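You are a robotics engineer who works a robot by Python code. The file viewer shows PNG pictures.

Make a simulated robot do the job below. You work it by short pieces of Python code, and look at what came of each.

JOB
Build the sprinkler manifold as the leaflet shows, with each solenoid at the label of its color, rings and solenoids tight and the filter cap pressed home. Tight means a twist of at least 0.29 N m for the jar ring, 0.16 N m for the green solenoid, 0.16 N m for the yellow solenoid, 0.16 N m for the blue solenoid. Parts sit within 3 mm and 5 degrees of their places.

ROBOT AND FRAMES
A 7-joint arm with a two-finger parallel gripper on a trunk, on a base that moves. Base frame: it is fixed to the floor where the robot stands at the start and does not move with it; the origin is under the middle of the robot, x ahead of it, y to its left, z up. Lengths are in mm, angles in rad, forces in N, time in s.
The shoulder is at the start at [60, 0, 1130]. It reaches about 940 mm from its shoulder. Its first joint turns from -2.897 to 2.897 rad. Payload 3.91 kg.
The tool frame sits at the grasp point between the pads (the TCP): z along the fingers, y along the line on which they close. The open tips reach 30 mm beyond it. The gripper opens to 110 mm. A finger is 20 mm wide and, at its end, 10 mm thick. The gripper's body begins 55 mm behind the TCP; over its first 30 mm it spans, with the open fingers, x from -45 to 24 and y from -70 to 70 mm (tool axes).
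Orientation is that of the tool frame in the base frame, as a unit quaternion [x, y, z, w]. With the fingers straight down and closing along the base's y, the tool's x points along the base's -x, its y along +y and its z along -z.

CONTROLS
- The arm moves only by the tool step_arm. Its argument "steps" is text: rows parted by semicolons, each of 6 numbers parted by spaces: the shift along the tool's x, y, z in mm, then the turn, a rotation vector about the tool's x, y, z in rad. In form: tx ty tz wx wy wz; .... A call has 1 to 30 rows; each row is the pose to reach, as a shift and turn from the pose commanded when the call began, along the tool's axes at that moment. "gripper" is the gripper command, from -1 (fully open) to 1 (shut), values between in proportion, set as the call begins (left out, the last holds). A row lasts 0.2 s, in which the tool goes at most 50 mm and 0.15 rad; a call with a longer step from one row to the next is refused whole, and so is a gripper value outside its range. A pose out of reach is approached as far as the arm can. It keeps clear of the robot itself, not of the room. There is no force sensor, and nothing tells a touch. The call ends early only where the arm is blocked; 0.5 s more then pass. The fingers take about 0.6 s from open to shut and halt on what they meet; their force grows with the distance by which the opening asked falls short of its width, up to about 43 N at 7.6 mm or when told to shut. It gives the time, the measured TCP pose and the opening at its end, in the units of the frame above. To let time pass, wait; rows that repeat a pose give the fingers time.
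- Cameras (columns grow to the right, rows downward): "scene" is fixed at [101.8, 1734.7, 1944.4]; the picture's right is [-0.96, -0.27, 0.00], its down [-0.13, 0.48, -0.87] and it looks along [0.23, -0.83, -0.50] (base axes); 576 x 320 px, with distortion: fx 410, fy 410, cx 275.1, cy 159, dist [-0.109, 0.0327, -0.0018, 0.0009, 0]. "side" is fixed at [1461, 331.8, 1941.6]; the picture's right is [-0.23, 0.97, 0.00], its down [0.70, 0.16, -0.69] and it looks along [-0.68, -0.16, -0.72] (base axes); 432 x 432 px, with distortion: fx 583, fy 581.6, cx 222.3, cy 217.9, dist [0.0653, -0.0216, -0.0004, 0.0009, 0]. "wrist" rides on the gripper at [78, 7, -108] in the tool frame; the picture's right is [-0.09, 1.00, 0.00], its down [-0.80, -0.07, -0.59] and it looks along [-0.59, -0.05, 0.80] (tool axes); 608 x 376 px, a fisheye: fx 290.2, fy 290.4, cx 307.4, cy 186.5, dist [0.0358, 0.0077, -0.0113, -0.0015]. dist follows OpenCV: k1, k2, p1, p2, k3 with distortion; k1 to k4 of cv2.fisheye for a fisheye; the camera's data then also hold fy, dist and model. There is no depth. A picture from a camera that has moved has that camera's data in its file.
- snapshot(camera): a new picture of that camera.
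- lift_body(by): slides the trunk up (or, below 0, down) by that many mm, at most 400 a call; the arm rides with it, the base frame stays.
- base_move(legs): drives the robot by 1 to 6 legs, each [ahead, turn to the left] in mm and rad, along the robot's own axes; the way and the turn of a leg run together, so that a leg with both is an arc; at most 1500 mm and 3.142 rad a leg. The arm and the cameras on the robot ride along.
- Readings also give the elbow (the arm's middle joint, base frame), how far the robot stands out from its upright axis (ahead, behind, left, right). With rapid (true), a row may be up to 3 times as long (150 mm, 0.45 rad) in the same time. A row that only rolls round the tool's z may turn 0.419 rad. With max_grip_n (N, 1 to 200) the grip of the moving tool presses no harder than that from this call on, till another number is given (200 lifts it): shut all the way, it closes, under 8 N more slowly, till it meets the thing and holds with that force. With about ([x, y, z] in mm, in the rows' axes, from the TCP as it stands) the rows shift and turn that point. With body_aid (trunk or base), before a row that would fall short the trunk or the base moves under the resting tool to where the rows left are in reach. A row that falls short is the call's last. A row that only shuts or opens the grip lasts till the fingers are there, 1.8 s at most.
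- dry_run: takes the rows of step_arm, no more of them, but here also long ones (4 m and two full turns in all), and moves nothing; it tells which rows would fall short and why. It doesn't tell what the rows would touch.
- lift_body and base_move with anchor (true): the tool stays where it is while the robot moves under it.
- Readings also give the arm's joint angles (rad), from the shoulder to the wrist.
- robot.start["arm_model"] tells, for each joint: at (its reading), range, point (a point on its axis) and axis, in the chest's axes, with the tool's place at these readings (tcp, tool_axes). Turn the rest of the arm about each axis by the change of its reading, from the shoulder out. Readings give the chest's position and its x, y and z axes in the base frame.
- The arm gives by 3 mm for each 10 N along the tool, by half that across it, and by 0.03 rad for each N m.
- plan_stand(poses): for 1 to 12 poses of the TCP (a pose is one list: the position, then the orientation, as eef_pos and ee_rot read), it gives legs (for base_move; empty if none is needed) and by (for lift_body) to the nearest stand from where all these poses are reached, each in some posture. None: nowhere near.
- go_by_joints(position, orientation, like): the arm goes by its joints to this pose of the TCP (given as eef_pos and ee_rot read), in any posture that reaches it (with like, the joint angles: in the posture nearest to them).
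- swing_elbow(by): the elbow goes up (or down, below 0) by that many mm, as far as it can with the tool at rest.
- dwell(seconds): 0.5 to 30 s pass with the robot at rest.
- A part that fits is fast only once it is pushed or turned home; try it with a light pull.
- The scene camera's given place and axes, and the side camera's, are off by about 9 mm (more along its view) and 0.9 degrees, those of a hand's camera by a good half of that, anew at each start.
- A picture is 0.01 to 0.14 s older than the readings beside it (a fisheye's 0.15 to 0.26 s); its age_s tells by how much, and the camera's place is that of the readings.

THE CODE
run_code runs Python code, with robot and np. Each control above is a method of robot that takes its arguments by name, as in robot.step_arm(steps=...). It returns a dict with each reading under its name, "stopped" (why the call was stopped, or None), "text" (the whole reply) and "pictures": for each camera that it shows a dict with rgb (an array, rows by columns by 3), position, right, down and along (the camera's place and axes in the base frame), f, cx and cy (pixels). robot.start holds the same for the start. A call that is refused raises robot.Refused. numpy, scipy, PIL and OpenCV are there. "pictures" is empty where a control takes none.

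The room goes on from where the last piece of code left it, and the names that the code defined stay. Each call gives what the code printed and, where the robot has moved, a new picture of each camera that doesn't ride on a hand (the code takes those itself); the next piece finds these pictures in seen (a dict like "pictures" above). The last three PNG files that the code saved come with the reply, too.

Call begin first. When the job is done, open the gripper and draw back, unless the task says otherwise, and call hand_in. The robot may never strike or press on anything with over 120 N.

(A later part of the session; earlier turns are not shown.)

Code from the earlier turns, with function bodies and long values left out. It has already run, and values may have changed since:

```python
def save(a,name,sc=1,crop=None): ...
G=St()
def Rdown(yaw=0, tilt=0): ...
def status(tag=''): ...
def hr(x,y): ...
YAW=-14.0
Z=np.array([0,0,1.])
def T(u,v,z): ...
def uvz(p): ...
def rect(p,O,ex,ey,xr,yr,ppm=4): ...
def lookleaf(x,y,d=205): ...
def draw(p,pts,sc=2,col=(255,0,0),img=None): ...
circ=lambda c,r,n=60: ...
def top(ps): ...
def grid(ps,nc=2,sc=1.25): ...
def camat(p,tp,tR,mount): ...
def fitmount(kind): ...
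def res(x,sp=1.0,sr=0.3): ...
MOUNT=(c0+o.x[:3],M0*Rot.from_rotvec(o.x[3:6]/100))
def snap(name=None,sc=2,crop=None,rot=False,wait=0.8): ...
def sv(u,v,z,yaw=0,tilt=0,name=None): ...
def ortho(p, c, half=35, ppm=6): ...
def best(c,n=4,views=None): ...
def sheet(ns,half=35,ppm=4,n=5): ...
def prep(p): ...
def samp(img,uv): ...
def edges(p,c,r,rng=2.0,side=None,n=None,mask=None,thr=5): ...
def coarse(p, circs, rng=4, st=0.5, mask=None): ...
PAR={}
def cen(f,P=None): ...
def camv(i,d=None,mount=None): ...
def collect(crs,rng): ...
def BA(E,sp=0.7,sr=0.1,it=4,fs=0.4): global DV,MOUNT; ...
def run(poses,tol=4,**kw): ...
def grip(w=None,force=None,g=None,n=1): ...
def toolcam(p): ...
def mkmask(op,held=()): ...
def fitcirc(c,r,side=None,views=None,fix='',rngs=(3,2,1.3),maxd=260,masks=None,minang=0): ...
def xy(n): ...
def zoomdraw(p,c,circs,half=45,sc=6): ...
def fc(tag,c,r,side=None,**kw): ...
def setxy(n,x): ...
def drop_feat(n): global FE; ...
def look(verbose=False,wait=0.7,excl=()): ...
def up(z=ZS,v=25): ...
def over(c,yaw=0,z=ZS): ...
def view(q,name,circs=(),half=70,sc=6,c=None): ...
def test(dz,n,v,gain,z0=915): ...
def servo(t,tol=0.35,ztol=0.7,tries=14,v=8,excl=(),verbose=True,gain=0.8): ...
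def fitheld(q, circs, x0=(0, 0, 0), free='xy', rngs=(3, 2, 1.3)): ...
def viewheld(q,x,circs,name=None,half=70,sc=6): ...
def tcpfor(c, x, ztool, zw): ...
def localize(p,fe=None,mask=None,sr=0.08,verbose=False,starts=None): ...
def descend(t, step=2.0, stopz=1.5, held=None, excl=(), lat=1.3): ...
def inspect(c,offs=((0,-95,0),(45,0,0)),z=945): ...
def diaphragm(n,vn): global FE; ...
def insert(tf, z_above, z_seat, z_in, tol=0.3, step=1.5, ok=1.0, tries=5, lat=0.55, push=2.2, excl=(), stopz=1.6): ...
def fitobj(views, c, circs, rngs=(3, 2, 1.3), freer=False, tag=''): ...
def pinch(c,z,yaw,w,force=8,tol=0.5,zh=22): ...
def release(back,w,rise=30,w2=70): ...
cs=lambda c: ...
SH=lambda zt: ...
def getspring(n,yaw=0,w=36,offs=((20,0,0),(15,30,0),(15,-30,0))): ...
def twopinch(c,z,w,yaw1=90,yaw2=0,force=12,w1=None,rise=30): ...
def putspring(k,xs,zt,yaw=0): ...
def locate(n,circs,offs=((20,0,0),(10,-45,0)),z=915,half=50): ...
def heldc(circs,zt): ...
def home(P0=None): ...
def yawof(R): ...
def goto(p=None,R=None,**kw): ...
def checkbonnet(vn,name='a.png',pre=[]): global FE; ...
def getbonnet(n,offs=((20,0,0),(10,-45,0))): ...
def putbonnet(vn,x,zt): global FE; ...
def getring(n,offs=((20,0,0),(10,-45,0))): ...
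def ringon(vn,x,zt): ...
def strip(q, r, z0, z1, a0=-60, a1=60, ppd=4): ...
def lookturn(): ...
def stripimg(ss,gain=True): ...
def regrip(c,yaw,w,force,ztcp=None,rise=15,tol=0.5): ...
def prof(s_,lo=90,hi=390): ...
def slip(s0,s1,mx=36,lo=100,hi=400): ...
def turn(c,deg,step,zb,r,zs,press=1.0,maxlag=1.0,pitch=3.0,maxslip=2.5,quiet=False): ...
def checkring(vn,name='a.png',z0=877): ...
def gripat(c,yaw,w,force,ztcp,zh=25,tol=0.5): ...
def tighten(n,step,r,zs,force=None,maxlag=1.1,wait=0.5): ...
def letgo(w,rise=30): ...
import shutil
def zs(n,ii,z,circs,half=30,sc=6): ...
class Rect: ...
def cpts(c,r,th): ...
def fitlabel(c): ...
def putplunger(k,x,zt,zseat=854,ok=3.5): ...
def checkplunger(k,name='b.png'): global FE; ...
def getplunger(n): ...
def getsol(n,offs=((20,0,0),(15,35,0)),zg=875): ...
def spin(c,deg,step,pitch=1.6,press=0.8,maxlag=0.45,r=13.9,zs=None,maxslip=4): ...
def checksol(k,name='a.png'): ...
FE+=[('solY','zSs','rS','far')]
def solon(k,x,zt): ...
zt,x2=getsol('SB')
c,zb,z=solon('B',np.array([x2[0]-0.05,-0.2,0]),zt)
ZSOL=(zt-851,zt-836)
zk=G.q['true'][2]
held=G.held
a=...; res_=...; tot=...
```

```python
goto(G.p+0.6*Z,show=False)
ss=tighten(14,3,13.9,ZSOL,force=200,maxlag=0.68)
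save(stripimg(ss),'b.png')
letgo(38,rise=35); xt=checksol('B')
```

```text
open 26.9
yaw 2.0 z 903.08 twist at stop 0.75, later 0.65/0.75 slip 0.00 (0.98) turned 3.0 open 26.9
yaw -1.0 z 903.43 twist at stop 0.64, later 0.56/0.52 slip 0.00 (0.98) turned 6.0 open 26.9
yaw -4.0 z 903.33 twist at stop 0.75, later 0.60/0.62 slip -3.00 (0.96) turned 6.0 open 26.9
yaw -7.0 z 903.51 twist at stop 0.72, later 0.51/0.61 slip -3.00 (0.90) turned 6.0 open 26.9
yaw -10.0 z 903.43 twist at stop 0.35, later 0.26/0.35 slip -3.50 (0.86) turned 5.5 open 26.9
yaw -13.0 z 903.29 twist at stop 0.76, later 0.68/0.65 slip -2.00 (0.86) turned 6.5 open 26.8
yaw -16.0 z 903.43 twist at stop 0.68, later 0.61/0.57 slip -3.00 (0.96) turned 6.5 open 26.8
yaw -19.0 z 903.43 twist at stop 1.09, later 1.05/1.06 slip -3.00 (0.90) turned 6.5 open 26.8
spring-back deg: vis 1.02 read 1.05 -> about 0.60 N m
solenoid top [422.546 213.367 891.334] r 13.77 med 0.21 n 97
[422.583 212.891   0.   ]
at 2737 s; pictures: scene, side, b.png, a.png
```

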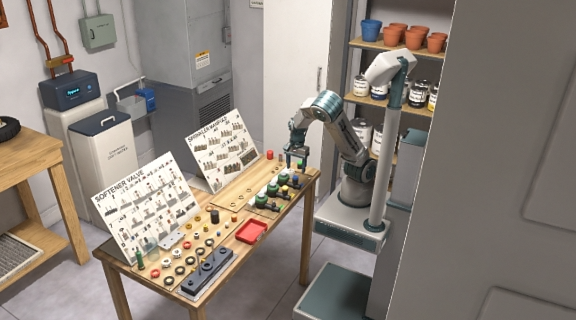

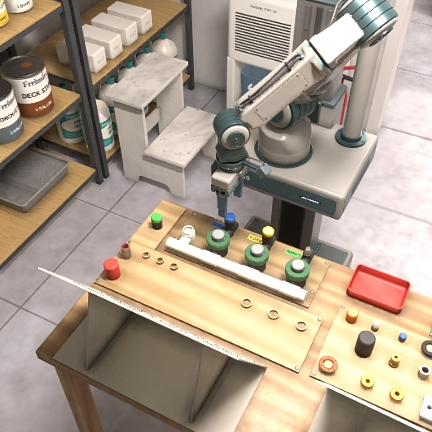

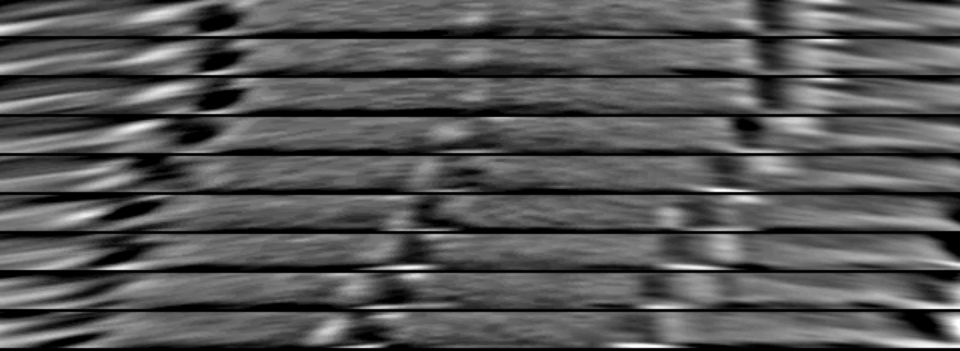

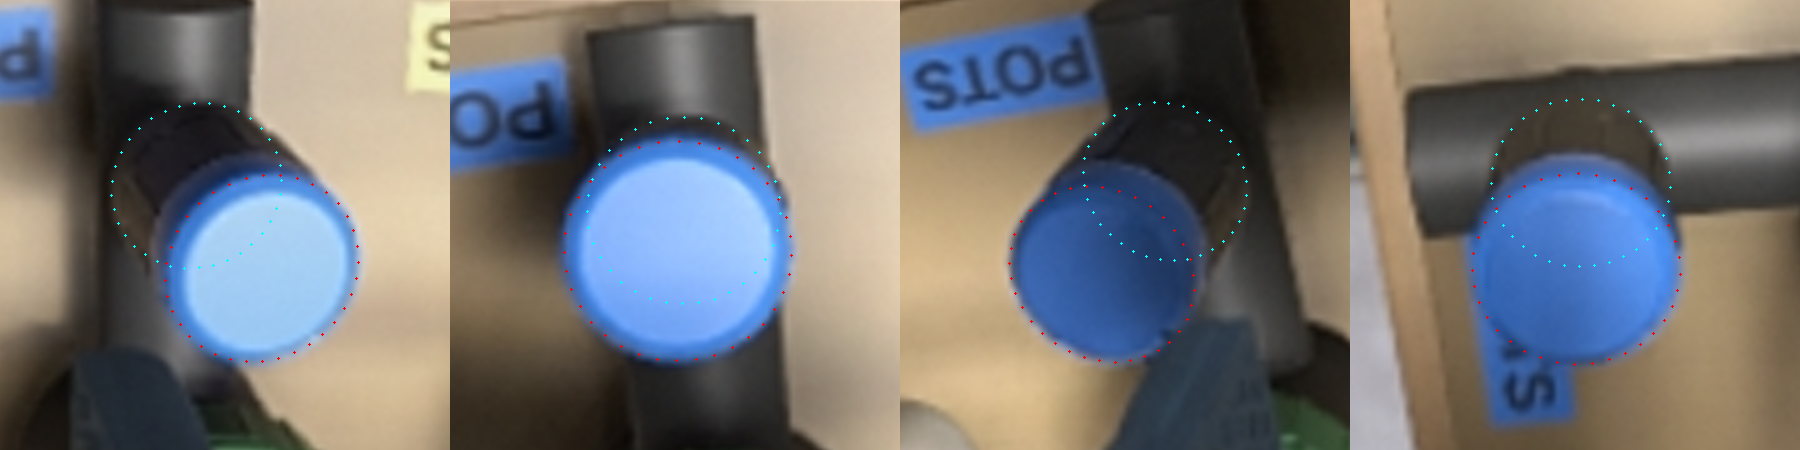

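```python
setxy('solB',T(422.55,213.15,0)); FE+=[('solB','zSs','rS','far')]
goto(np.r_[G.p[:2],1050],show=False); home(T(520,220,1050))
zt,x2=getsol('SG'); shutil.copy('a.png','b.png')
c,zb,z=solon('G',np.array([x2[0]-0.2,-0.15,0]),zt)
```

```text
None t 2741.8 pos [ 558.2   87.8 1050. ] err [0.423 0.134 0.   ] rerr(deg) [-0.2    0.256 -0.022] open 69.9 q [-0.024, 0.159, -0.03, 2.002, 0.002, 0.984, -0.009]
SG at [488.535  34.205] dr 0.00 med 0.23 n 99
  was [488.46  33.88]
servo [488.535  34.205 875.   ] err [-0.362  0.086  0.375] tries 3 n 124 med 0.26
opening 27.6 tcp [488.299  34.364 875.077] moved [ 0.126  0.074 -0.298] sd [0.2  0.14 0.31]
expected x -0.23661523028444498 before grip -0.36244151719449874
held [-0.522 -0.336  0.   ] med 0.18 n 48
held [-0.367 -0.284  0.   ] med 0.17 n 33
held [-0.409 -0.262  0.   ] med 0.14 n 33
held [-0.276 -0.262  0.   ] med 0.11 n 14
held [-0.517 -0.262  0.   ] med 0.11 n 19
servo [419.172 422.969 932.177] err [-0.071 -0.374  0.55 ] tries 5 n 168 med 0.17
  z 929.30 exy [0.456 0.174] lag -0.43 rot [ 0.029  0.031 -0.021] med 0.18
  z 926.61 exy [-0.273 -0.02 ] lag -0.12 rot [ 0.023  0.037 -0.027] med 0.19
  z 923.12 exy [-0.212 -0.155] lag -0.61 rot [ 0.031  0.034 -0.009] med 0.17
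  z 920.34 exy [-0.104  0.198] lag -0.38 rot [ 0.026  0.042 -0.011] med 0.19
  z 916.81 exy [-0.557  0.3  ] lag -0.92 rot [ 0.02   0.036 -0.01 ] med 0.17
  z 913.88 exy [-0.041 -0.356] lag -0.85 rot [ 0.023  0.019 -0.015] med 0.17
  z 913.70 exy [-0.061 -0.092] lag -0.48 rot [ 0.014  0.022 -0.017] med 0.17
servo [419.172 422.969 912.777] err [ 0.074 -0.057  0.49 ] tries 1 n 145 med 0.19
  z 911.00 exy [-0.205 -0.378] lag -1.07 rot [ 0.053  0.028 -0.031] med 0.22
  z 909.75 exy [-0.281 -0.221] lag -1.12 rot [ 0.054  0.02  -0.028] med 0.22
  z 909.52 exy [-0.311 -0.032] lag -0.15 rot [ 0.038  0.017 -0.028] med 0.19
  z 907.91 exy [-0.205  0.187] lag -0.56 rot [ 0.04   0.022 -0.022] med 0.18
  z 906.82 exy [-0.025 -0.18 ] lag -0.44 rot [ 0.049  0.014 -0.037] med 0.20
  z 906.75 exy [ 0.009 -0.207] lag 0.68 rot [ 0.049  0.018 -0.032] med 0.19
  z 906.68 exy [ 0.066 -0.263] lag 1.81 rot [ 0.06   0.015 -0.037] med 0.20
  contact
solenoid bottom 858.4987385943939
at 2790 s; pictures: scene, side, b.png, a.png
```

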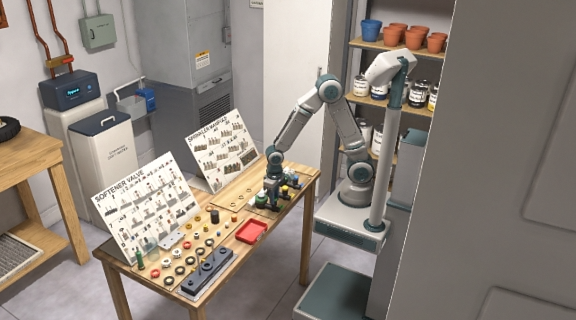

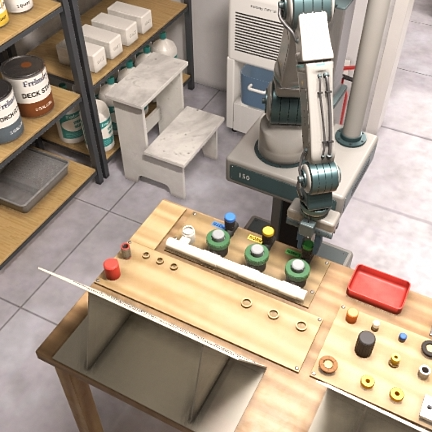

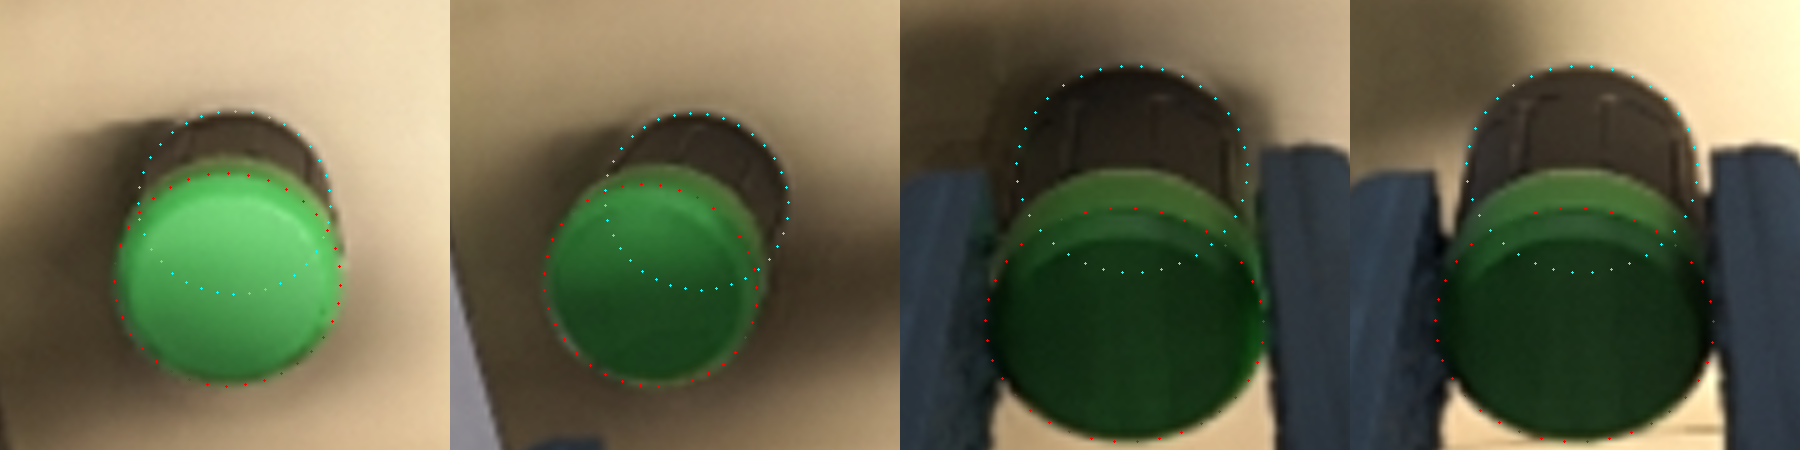

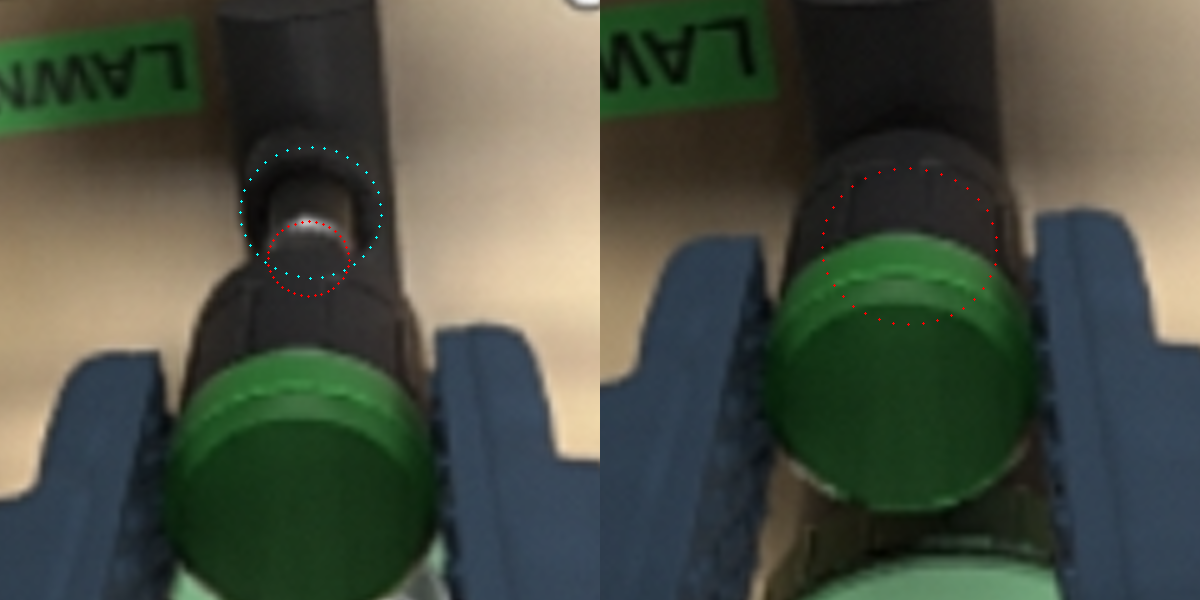

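```python
_loc1=localize
def localize(p,fe=None,mask=None,**kw):
    try: return _loc1(p,fe,mask,**kw)
    except (ValueError,np.linalg.LinAlgError):
        print('  (no landmarks, using the reading)')
        d=np.r_[p['tcp']-p['cmd'],np.degrees((p['Rt']*p['cmdR'].inv()).as_rotvec())]
        q=camat(p,p['tcp'],p['cmdR'],MOUNT); q.update(d=d,true=p['tcp'].copy(),med=0.,n=0,sd=np.ones(3)); return q
ZSOL=(zt-851,zt-836); G.dz0-=0.4
tot,res_=spin(c,135,15,press=1.2)
for k in range(2):
    if res_: break
    regrip(c,135,38,22,rise=28,tol=0.45); a,res_=spin(c,270,15); tot+=a
print(tot,res_,G.last['joint angles']); view(G.q,'b.png',[],half=60,sc=6)
```

```text
to yaw -135 z [906.8 906.3 906.9] last 905.98 exy max 1.0 
  twist [ 0.2  0.3  0.4 -0.1 -0.2  0.  -0.1 -0.  -0.2] 
  slip [ 0.   0.   0.   0.  -0.2  0.   0.   0.2  0. ] min cc 0.95 open 27.6 27.6 q7 2.68
servo [419.781 422.819 905.982] err [ 0.024 -0.304  0.181] tries 7 n 207 med 0.19
regrip open 27.4 exy [-0.17 -0.38] z 905.99 twist vis -0.04 read -0.18
to yaw -135 z [906.  905.5 905.4 905.  904.4 905. ] last 904.21 exy max 0.6 
  twist [-0.  -0.1  0.2 -0.  -0.1  0.1 -0.1 -0.1 -0.  -0.1  0.2  0.2 -0.1  0.1 -0.1 -0.  -0.1 -0. ] 
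  slip [0. 0. 0. 0. 0. 0. 0. 0. 0. 0. 0. 0. 0. 0. 0. 0. 0. 0.] min cc 0.90 open 27.4 27.4 q7 2.51
servo [419.781 422.819 904.208] err [0.144 0.379 0.35 ] tries 1 n 205 med 0.19
regrip open 27.4 exy [-0.39 -0.01] z 904.43 twist vis -0.06 read -0.08
to yaw -135 z [904.5 903.8 903.8 903.3 902.9 903.3] last 902.67 exy max 0.9 
  twist [ 0.  -0.1 -0.1  0.   0.1 -0.1  0.1 -0.1 -0.2 -0.   0.1 -0.   0.1 -0.2  0.  -0.1  0.   0.2] 
  slip [-0.5  0.5  0.   0.  -0.2 -0.2  0.   0.2  0.   0.2 -0.2  0.2  0.   0.   0.   0.   0.   0. ] min cc 0.90 open 27.4 27.3 q7 2.31
675 False [-1.323, 0.49, -0.869, 2.285, 0.653, 0.635, 2.311]
at 2896 s; pictures: scene, side, b.png
```

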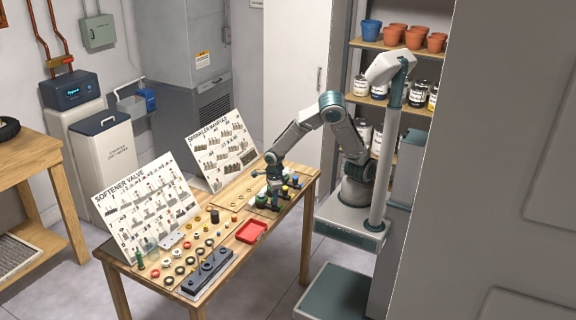

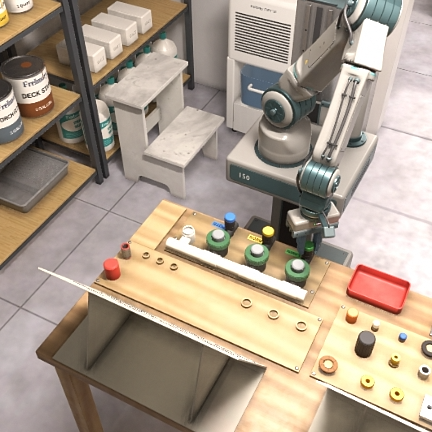

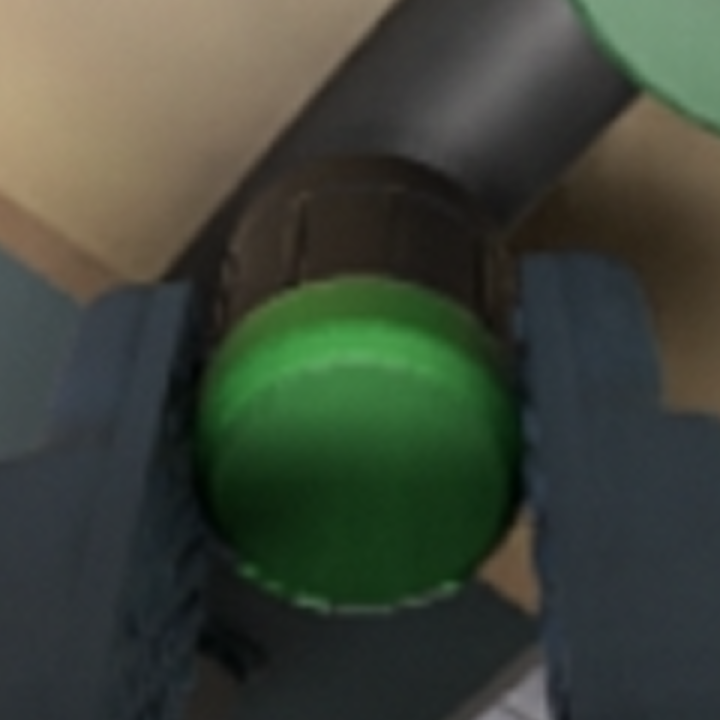

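```python
regrip(c,135,38,25,ztcp=904,rise=28,tol=0.45); a,res_=spin(c,270,15); tot+=a
if not res_:
    regrip(c,135,38,25,ztcp=903.5,rise=28,tol=0.45); a,res_=spin(c,270,10); tot+=a
print(tot,res_,G.last['joint angles'])
if res_:
    goto(G.p+0.6*Z,show=False)
    ss=tighten(14,3,13.9,ZSOL,force=200,maxlag=0.68); save(stripimg(ss),'b.png')
```

```text
servo [419.781 422.819 904.   ] err [-0.149  0.201  0.438] tries 2 n 206 med 0.18
regrip open 26.9 exy [-0.5   0.01] z 904.2 twist vis -0.09 read -0.18
to yaw -135 z [904.3 903.5 903.6 903.  902.6 903.1] last 902.30 exy max 1.0 
  twist [ 0.   0.1  0.2  0.2  0.3  0.1 -0.1  0.  -0.2 -0.   0.3  0.3 -0.1  0.1 -0.  -0.2  0.2  0. ] 
  slip [ 0.2  0.2  0.  -0.2 -0.2  0.  -0.2  0.   0.   0.   0.   0.   0.   0.   0.   0.   0.   0. ] min cc 0.91 open 26.9 26.9 q7 2.16
servo [419.781 422.819 903.5  ] err [ 0.126 -0.07   0.615] tries 1 n 204 med 0.19
regrip open 27.4 exy [-0.24 -0.28] z 903.9 twist vis 0.24 read 0.18
to yaw 5 z [903.9 903.5 902.7 903.1 902.8] last 902.81 exy max 1.2 
  twist [ 0.1 -0.   0.3  0.1 -0.1  0.2 -0.  -0.2  0.1 -0.   0.2  0.3  0.5] 
  slip [  0.    0.    0.    0.2   0.   -0.2  -0.2  -0.2  -0.2   0.    0.2   0.2 -10. ] min cc 0.66 open 27.4 26.9 q7 0.05
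1075 True [-1.133, 0.408, -0.634, 2.286, 0.456, 0.562, 0.049]
open 26.7
yaw 2.0 z 902.87 twist at stop 0.41, later 0.34/0.29 slip 0.00 (0.98) turned 3.0 open 26.6
yaw -1.0 z 902.59 twist at stop 0.75, later 0.77/0.64 slip -0.25 (0.97) turned 5.8 open 26.6
yaw -4.0 z 902.37 twist at stop 0.64, later 0.56/0.51 slip -0.25 (0.94) turned 8.5 open 26.6
yaw -7.0 z 902.26 twist at stop 0.49, later 0.42/0.49 slip 0.00 (0.98) turned 11.5 open 26.6
yaw -10.0 z 902.23 twist at stop 0.57, later 0.50/0.57 slip 0.00 (0.98) turned 14.5 open 26.6
yaw -13.0 z 902.28 twist at stop 0.87, later 0.81/0.76 slip -0.75 (0.96) turned 16.8 open 26.6
at 2983 s; pictures: scene, side, b.png
```

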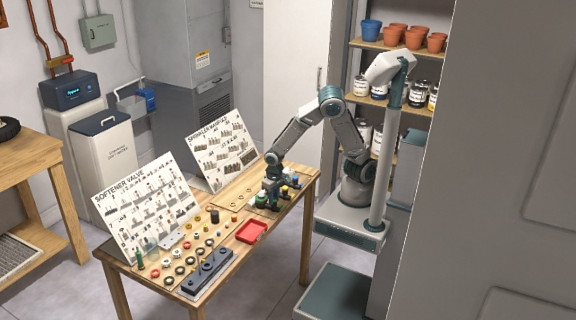

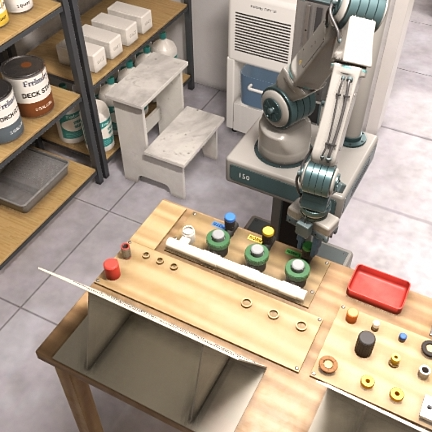

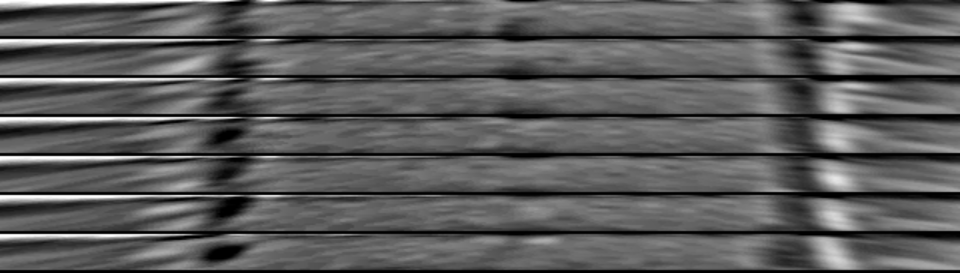

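```python
ss=tighten(3,3,13.9,ZSOL,maxlag=0.85)
letgo(38,rise=35); xt=checksol('G')
```

```text
yaw -16.0 z 902.29 twist at stop 1.40, later 1.25/1.15 slip -1.75 (0.93) turned 1.2 open 26.8
spring-back deg: vis 0.99 read 0.95 -> about 0.56 N m
solenoid top [419.762 423.039 891.491] r 13.77 med 0.20 n 97
[419.781 422.819   0.   ]
at 2997 s; pictures: scene, side, a.png
```

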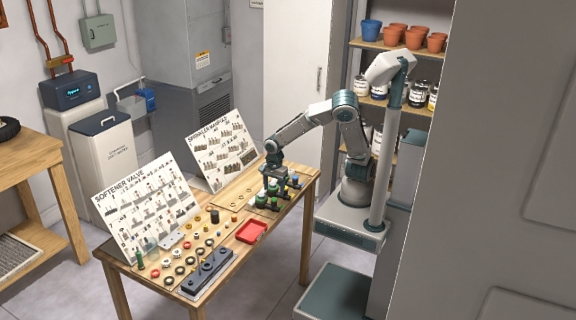

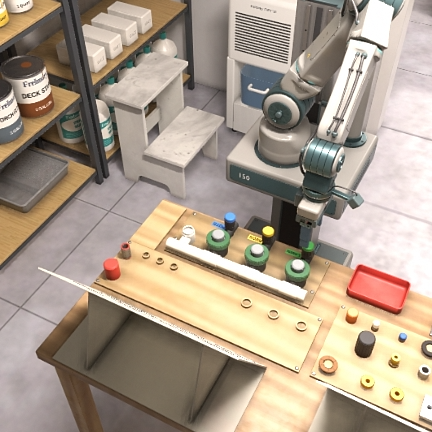

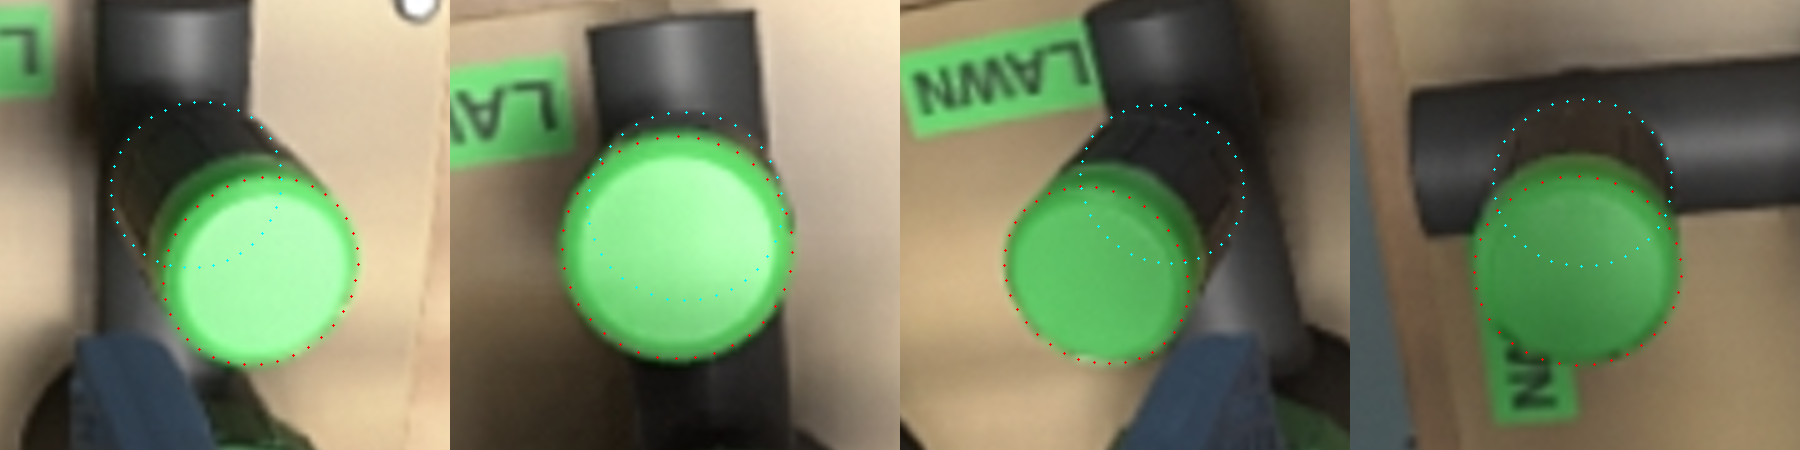

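```python
setxy('solG',T(419.77,422.95,0)); FE+=[('solG','zSs','rS','far')]
goto(np.r_[G.p[:2],1050],show=False); home(T(480,300,1050))
c=xy('portY'); drop_feat('solY'); G.held=[(14.3,10,49)]
gripat(c,10,38,200,903.6,zh=30,tol=0.45)
ss=tighten(7,3,13.9,ZSOL,maxlag=0.85)
letgo(38,rise=35); xt=checksol('Y'); FE+=[('solY','zSs','rS','far')]
```

```text
None t 3001.4 pos [ 537.5  174.2 1051. ] err [-0.819 -0.766  1.   ] rerr(deg) [0.    0.    0.105] open 69.5 q [-0.501, 0.086, -0.305, 2.1, 0.031, 0.962, 0.171]
servo [420.947 317.97  903.6  ] err [ 0.124 -0.22  -0.276] tries 2 n 293 med 0.20
grip open 27.0 exy [-0.67 -0.1 ] z 903.31 twist vis 0.18 read 0.22
yaw 7.0 z 903.12 twist at stop 0.81, later 0.73/0.81 slip 0.00 (0.95) turned 3.0 open 27.0
yaw 4.0 z 903.13 twist at stop 0.82, later 0.79/0.71 slip 0.00 (0.95) turned 6.0 open 27.0
yaw 1.0 z 903.16 twist at stop 1.07, later 0.92/0.94 slip -3.00 (0.88) turned 6.0 open 26.9
spring-back deg: vis 1.02 read 1.04 -> about 0.60 N m
solenoid top [421.405 318.054 891.2  ] r 13.77 med 0.19 n 86
[420.947 317.97    0.   ]
at 3027 s; pictures: scene, side, a.png
```

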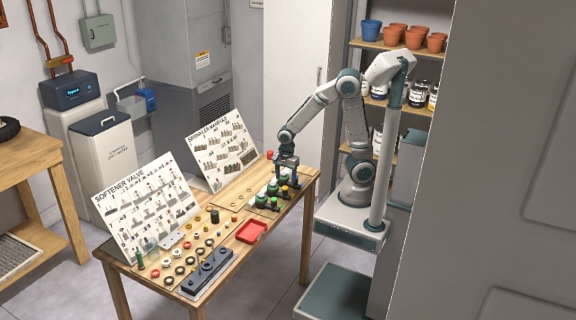

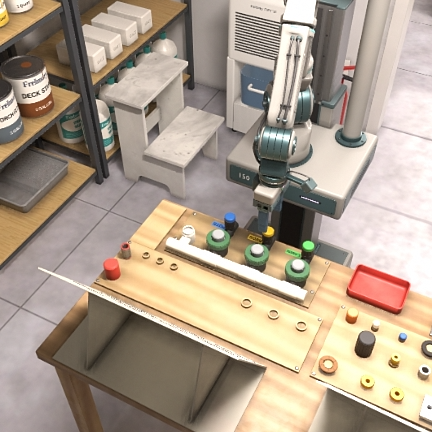

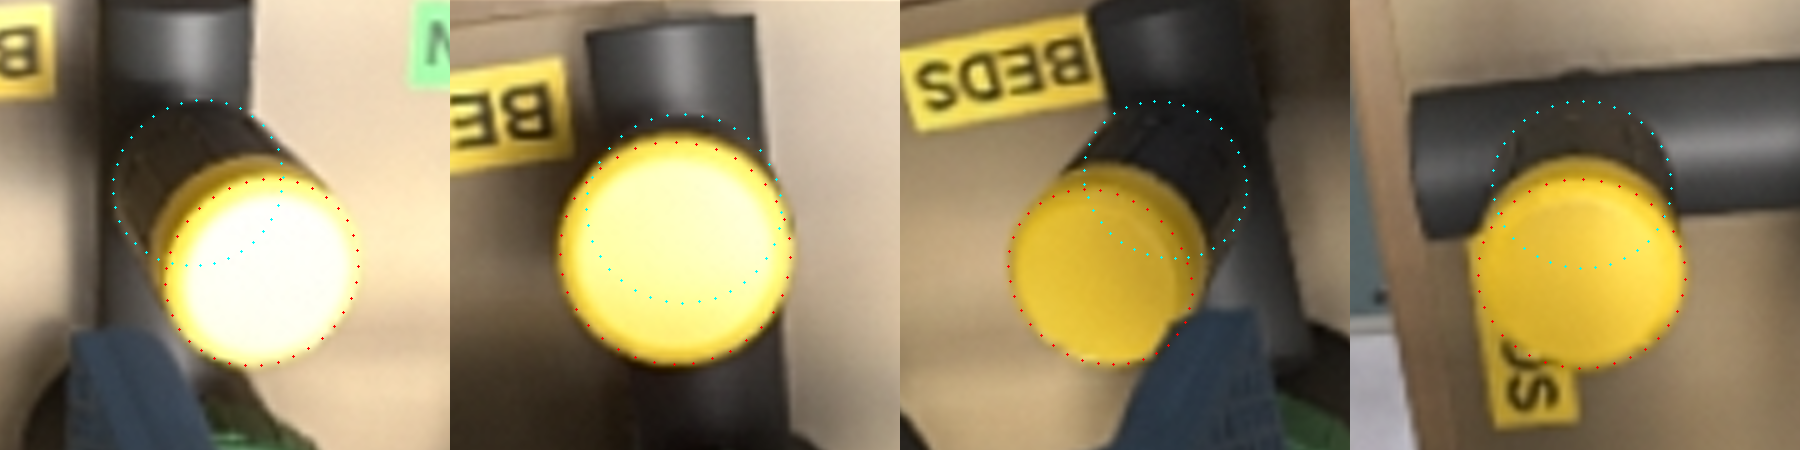

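```python
import inspect as _insp
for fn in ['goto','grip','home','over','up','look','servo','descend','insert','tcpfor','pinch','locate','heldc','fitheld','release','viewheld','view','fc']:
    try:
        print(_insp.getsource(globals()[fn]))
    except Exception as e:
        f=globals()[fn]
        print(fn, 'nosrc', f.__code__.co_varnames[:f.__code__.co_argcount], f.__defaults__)
```

```text
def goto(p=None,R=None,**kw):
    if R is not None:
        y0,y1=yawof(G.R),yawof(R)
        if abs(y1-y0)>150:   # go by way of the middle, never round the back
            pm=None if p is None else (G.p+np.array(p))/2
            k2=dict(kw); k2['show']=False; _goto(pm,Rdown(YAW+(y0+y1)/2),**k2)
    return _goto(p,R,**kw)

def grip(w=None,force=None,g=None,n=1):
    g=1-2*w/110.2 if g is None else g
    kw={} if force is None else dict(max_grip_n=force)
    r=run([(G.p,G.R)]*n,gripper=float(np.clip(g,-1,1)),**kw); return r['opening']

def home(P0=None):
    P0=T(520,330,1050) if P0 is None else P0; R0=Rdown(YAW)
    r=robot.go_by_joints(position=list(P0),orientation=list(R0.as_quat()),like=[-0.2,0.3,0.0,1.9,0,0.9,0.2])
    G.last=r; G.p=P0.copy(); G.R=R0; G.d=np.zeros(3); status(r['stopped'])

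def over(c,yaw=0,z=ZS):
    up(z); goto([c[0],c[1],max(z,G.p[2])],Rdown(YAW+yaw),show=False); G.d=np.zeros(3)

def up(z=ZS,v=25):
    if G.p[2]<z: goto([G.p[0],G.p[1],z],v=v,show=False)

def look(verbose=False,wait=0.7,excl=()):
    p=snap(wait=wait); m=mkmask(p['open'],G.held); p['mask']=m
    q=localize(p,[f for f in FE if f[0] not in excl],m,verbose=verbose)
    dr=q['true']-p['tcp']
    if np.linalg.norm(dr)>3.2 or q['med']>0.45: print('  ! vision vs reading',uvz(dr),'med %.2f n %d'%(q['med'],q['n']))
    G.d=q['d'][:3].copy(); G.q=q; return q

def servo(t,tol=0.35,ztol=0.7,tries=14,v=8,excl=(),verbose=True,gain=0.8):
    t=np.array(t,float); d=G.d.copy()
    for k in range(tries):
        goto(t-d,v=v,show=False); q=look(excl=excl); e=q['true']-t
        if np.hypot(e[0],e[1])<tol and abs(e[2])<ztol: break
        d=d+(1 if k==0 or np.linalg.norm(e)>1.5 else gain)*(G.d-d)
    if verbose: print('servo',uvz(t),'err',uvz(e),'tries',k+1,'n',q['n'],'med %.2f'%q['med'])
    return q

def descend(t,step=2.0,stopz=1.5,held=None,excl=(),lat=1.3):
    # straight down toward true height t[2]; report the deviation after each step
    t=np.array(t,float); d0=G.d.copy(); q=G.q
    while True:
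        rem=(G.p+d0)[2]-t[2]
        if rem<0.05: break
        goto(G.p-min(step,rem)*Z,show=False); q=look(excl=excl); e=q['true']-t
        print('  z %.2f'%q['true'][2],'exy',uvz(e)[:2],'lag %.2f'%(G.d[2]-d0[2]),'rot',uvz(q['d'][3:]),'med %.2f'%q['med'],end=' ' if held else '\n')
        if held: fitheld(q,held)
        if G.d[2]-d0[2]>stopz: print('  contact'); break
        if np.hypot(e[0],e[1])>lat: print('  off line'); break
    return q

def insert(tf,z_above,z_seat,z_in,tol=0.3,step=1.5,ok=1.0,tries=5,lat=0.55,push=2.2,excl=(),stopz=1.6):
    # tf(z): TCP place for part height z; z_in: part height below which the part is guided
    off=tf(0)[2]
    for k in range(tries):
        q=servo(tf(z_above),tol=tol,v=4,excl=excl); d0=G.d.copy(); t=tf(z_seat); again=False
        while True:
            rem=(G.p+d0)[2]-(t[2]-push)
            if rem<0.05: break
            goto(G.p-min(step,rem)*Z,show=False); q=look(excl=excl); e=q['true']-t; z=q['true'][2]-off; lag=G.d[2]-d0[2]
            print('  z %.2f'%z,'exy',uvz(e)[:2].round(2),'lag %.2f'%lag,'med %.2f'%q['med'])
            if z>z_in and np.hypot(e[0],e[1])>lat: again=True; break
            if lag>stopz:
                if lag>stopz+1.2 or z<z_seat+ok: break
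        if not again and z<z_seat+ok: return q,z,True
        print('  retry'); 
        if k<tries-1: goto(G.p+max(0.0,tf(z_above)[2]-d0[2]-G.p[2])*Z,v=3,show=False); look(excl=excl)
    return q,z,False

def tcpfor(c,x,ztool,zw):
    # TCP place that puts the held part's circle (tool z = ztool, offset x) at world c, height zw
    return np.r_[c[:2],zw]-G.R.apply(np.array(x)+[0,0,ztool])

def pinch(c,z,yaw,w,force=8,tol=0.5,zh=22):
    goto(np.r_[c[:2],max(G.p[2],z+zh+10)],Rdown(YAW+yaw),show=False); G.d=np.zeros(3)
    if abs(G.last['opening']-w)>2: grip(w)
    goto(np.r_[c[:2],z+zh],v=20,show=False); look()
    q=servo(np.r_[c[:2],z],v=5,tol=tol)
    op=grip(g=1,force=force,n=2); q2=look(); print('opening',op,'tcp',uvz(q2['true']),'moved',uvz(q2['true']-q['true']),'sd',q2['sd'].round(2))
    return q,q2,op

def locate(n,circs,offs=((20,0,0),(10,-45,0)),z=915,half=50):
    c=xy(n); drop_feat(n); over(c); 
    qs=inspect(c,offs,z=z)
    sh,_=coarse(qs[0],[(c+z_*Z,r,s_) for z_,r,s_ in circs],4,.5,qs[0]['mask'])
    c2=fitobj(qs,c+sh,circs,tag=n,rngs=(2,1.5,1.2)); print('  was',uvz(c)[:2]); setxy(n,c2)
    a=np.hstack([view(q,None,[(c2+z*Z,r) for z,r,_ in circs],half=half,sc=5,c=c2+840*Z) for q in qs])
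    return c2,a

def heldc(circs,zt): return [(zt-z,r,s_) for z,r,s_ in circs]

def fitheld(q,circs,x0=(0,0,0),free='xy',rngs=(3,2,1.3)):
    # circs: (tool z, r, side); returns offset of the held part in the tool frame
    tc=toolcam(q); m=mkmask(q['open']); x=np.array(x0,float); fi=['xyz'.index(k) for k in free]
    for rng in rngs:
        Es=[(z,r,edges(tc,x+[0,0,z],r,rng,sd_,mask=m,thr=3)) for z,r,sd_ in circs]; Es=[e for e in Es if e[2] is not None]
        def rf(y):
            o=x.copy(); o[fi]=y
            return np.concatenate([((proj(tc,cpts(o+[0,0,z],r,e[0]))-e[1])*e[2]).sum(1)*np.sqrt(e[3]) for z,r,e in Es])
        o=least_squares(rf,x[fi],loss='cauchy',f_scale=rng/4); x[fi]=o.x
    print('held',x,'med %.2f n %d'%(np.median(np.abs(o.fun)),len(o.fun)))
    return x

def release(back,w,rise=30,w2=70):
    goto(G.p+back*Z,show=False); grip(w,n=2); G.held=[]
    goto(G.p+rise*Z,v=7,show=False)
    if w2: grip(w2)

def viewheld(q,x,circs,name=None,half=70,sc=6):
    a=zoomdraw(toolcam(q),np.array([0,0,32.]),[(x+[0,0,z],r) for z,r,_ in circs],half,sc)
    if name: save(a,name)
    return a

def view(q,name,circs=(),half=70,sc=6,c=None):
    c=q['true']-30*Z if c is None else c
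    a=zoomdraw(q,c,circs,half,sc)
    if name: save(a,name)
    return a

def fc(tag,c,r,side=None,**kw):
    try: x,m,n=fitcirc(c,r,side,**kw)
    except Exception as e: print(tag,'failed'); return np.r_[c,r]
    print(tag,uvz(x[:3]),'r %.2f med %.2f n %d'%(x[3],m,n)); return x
at 3027 s; pictures: none, as the robot has not moved
```

```python
goto(np.r_[G.p[:2],1050]); home(T(520,220,1050))
print([ (f[0],uvz(f[1]).round(1),round(f[2],1)) for f in FE])
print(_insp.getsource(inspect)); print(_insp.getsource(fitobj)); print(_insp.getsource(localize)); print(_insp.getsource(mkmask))
snap('w.png')
```

```text
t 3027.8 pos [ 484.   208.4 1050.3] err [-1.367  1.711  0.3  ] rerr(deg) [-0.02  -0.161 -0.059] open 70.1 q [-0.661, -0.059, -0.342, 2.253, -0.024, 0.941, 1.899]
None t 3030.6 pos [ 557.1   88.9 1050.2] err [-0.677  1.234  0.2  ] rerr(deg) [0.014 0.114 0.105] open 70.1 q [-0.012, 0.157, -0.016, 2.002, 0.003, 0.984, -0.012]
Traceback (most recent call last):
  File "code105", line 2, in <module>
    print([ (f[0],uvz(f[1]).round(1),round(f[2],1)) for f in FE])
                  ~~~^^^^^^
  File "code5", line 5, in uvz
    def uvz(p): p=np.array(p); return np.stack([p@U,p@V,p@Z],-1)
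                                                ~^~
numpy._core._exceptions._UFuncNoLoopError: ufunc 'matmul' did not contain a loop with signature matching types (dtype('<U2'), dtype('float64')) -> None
at 3031 s; pictures: scene, side
```

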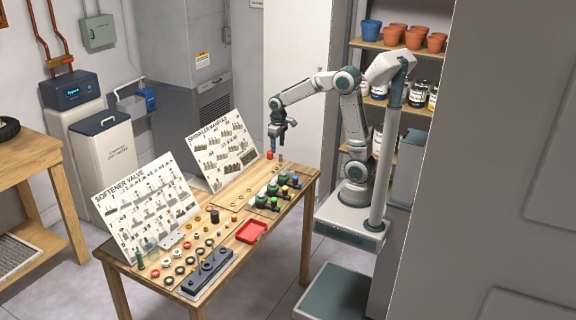

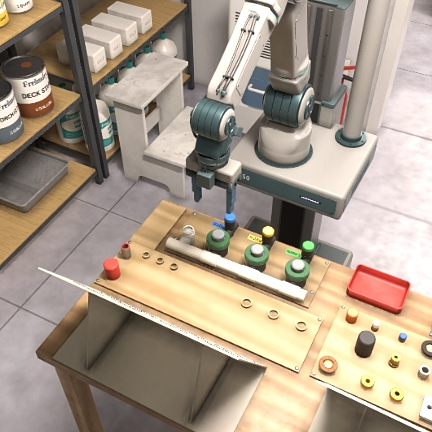

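```python
print(FE[0])
for f in FE: print([ (uvz(x).round(1) if isinstance(x,np.ndarray) and x.shape==(3,) else x) for x in f])
_=snap('w.png')
```

```text
('F', 'zF', 'rFi', None)
['F', 'zF', 'rFi', None]
['RC', 'zRC0', 'rRC', 'near']
['VB', 'zV0', 'rV0', 'near']
['VY', 'zV0', 'rV0', 'near']
['VG', 'zV0', 'rV0', 'near']
['C1', 'zC', 'rCo', 'far']
['C2', 'zC', 'rCo', 'far']
['C3', 'zC', 'rCo', 'far']
['C1', 'zCi', 'rCi', None]
['C2', 'zCi', 'rCi', None]
['C3', 'zCi', 'rCi', None]
['ringY', 'zRs', 'rRo', 'far']
['bonY', 'zBs', 'rBt', 'far']
['ringG', 'zRs', 'rRo', 'far']
['bonG', 'zBs', 'rBt', 'far']
['ringB', 'zRs', 'rRo', 'far']
['bonB', 'zBs', 'rBt', 'far']
['WS', 'zWs', 'rWs', 'near']
['WS', 'zW0', 'rW0', 'near']
['LB', 'zL', 'rLB', None]
['LY', 'zL', 'rLY', None]
['LG', 'zL', 'rLG', None]
['K1', 'zPc', 'rPc', 'near']
['K2', 'zPc', 'rPc', 'near']
['K3', 'zPc', 'rPc', 'near']
['solB', 'zSs', 'rS', 'far']
['solG', 'zSs', 'rS', 'far']
['solY', 'zSs', 'rS', 'far']
at 3031 s; pictures: scene, side, w.png
```

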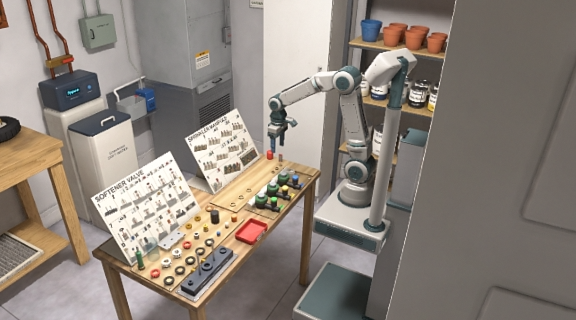

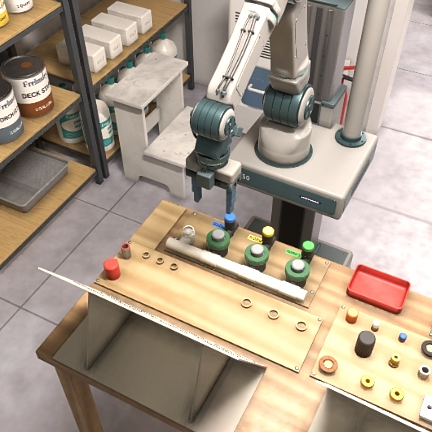

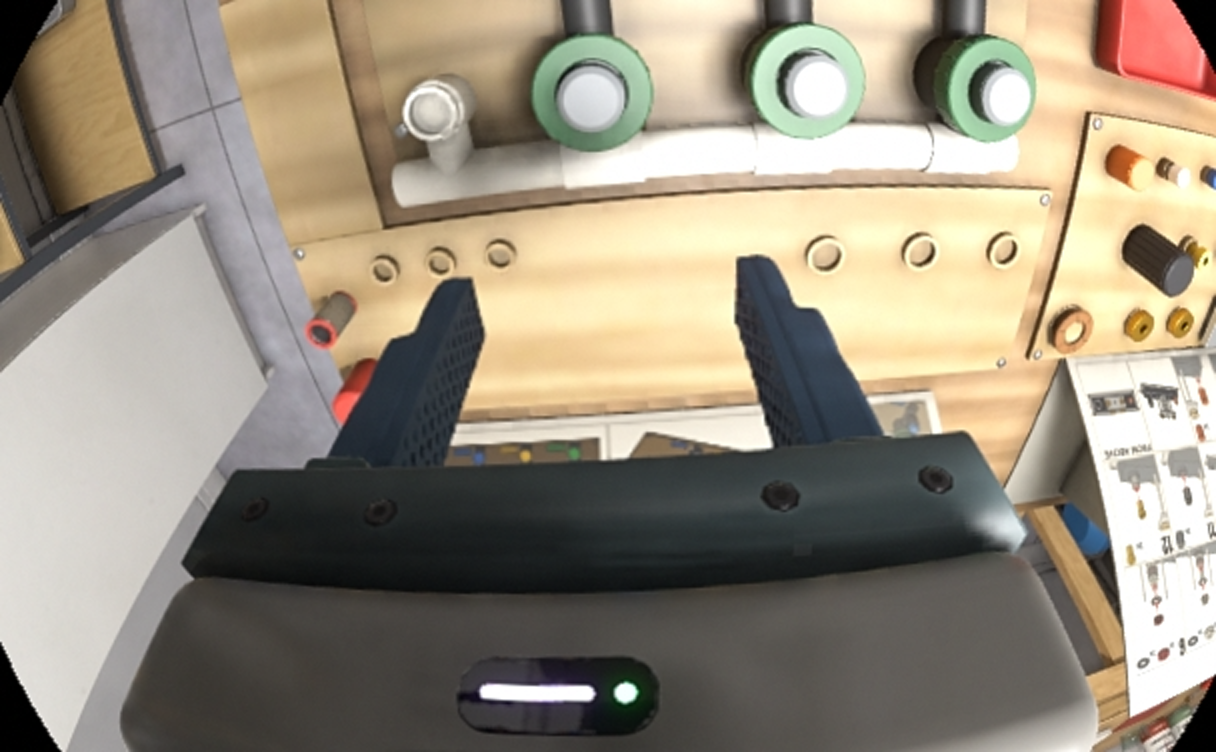

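```python
c=xy('WS'); print(uvz(c))
goto(np.r_[c[:2],1000]+T(20,0,0),Rdown(YAW),show=False)
WV=inspect(c,((0,0,0),(-35,0,0),(30,0,0),(0,-40,0),(-20,30,0)),z=945)
for q in WV: print(uvz(q['true']),q['n'],round(q['med'],2),q['sd'].round(2))
a=np.hstack([view(q,None,[],half=40,sc=6,c=c+858*Z) for q in WV[:3]])
b=np.hstack([view(q,None,[],half=40,sc=6,c=c+858*Z) for q in WV[2:]])
save(np.vstack([a,b]),'ws.png')
```

```text
[488.45 128.85   0.  ]
[488.721 132.718 944.8  ] 337 0.21 [0.13 0.11 0.14]
[453.253 131.485 945.615] 302 0.19 [0.15 0.12 0.19]
[519.475 130.61  944.829] 279 0.22 [0.14 0.12 0.17]
[489.066  90.906 945.037] 296 0.26 [0.15 0.13 0.2 ]
[470.028 159.183 945.576] 321 0.21 [0.13 0.1  0.16]
at 3040 s; pictures: scene, side, ws.png
```

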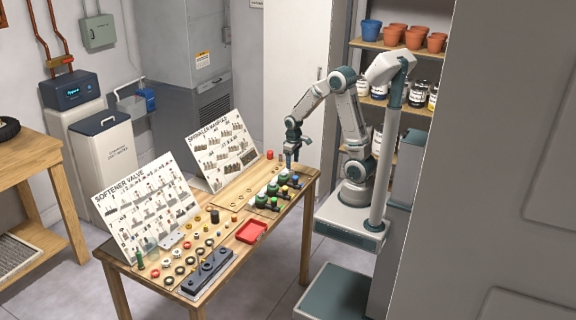

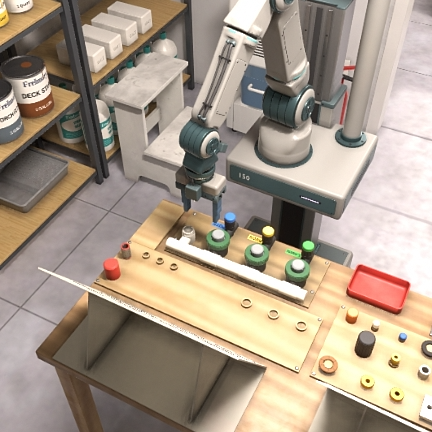

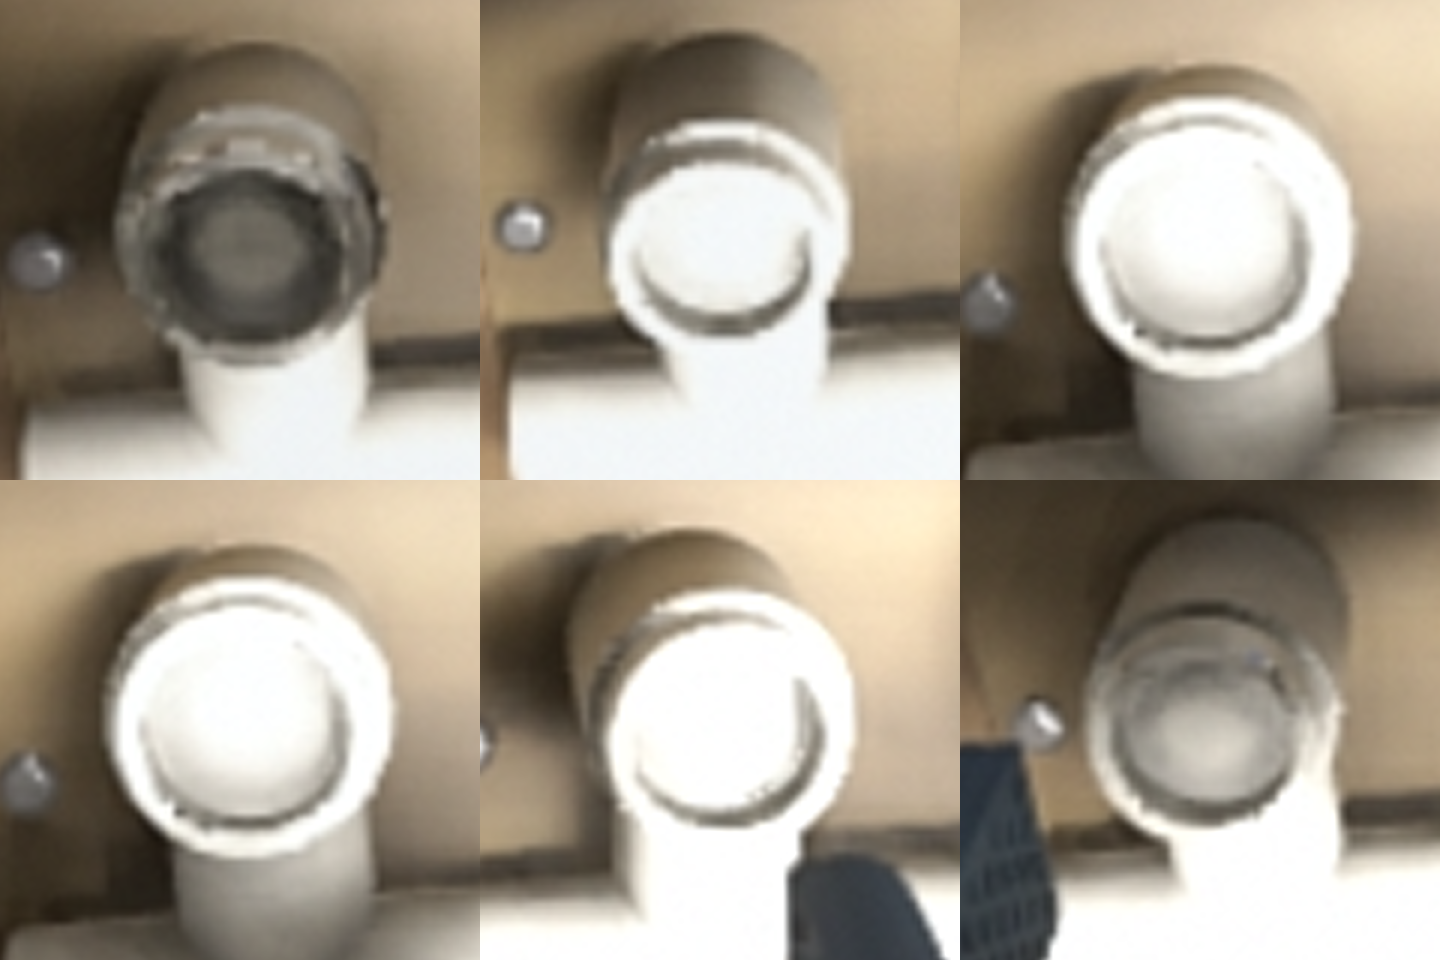

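```python
ms=[q['mask'] for q in WV]
c=xy('WS')
x1=fc('shoulder',c+855.2*Z,16.45,'near',views=WV,masks=ms)
x2=fc('neck out far',c+863*Z,14.5,'far',views=WV,masks=ms)
x3=fc('neck in far',c+863*Z,11.5,'far',views=WV,masks=ms,rngs=(1.5,1.2,1))
x4=fc('floor far',c+855*Z,11.5,'far',views=WV,masks=ms,rngs=(1.5,1.2,1),fix='xy')
x5=fc('neck base near',c+855.2*Z,14.5,'near',views=WV,masks=ms,rngs=(1.5,1.2,1),fix='xy')
x3=fc('neck in far',c+863*Z,11.5,'far',views=WV,masks=ms,rngs=(1.5,1.2,1),fix='xy')
cs=[(c+855.2*Z,16.45),(c+863*Z,14.5),(c+863*Z,11.5),(c+855*Z,11.5)]
a=np.hstack([view(q,None,cs,half=40,sc=6,c=c+858*Z) for q in WV[:3]])
b=np.hstack([view(q,None,cs,half=40,sc=6,c=c+858*Z) for q in WV[2:]])
save(np.vstack([a,b]),'ws.png')
```

```text
shoulder [488.11  128.995 855.835] r 16.41 med 0.17 n 144
neck out far [488.013 129.234 860.788] r 15.62 med 0.36 n 112
neck in far [488.494 128.635 862.218] r 11.60 med 0.20 n 111
floor far [488.45  128.85  856.897] r 11.22 med 0.14 n 88
neck base near [488.45  128.85  856.893] r 14.71 med 0.20 n 95
neck in far [488.45  128.85  862.584] r 11.45 med 0.29 n 112
at 3040 s; pictures: ws.png
```

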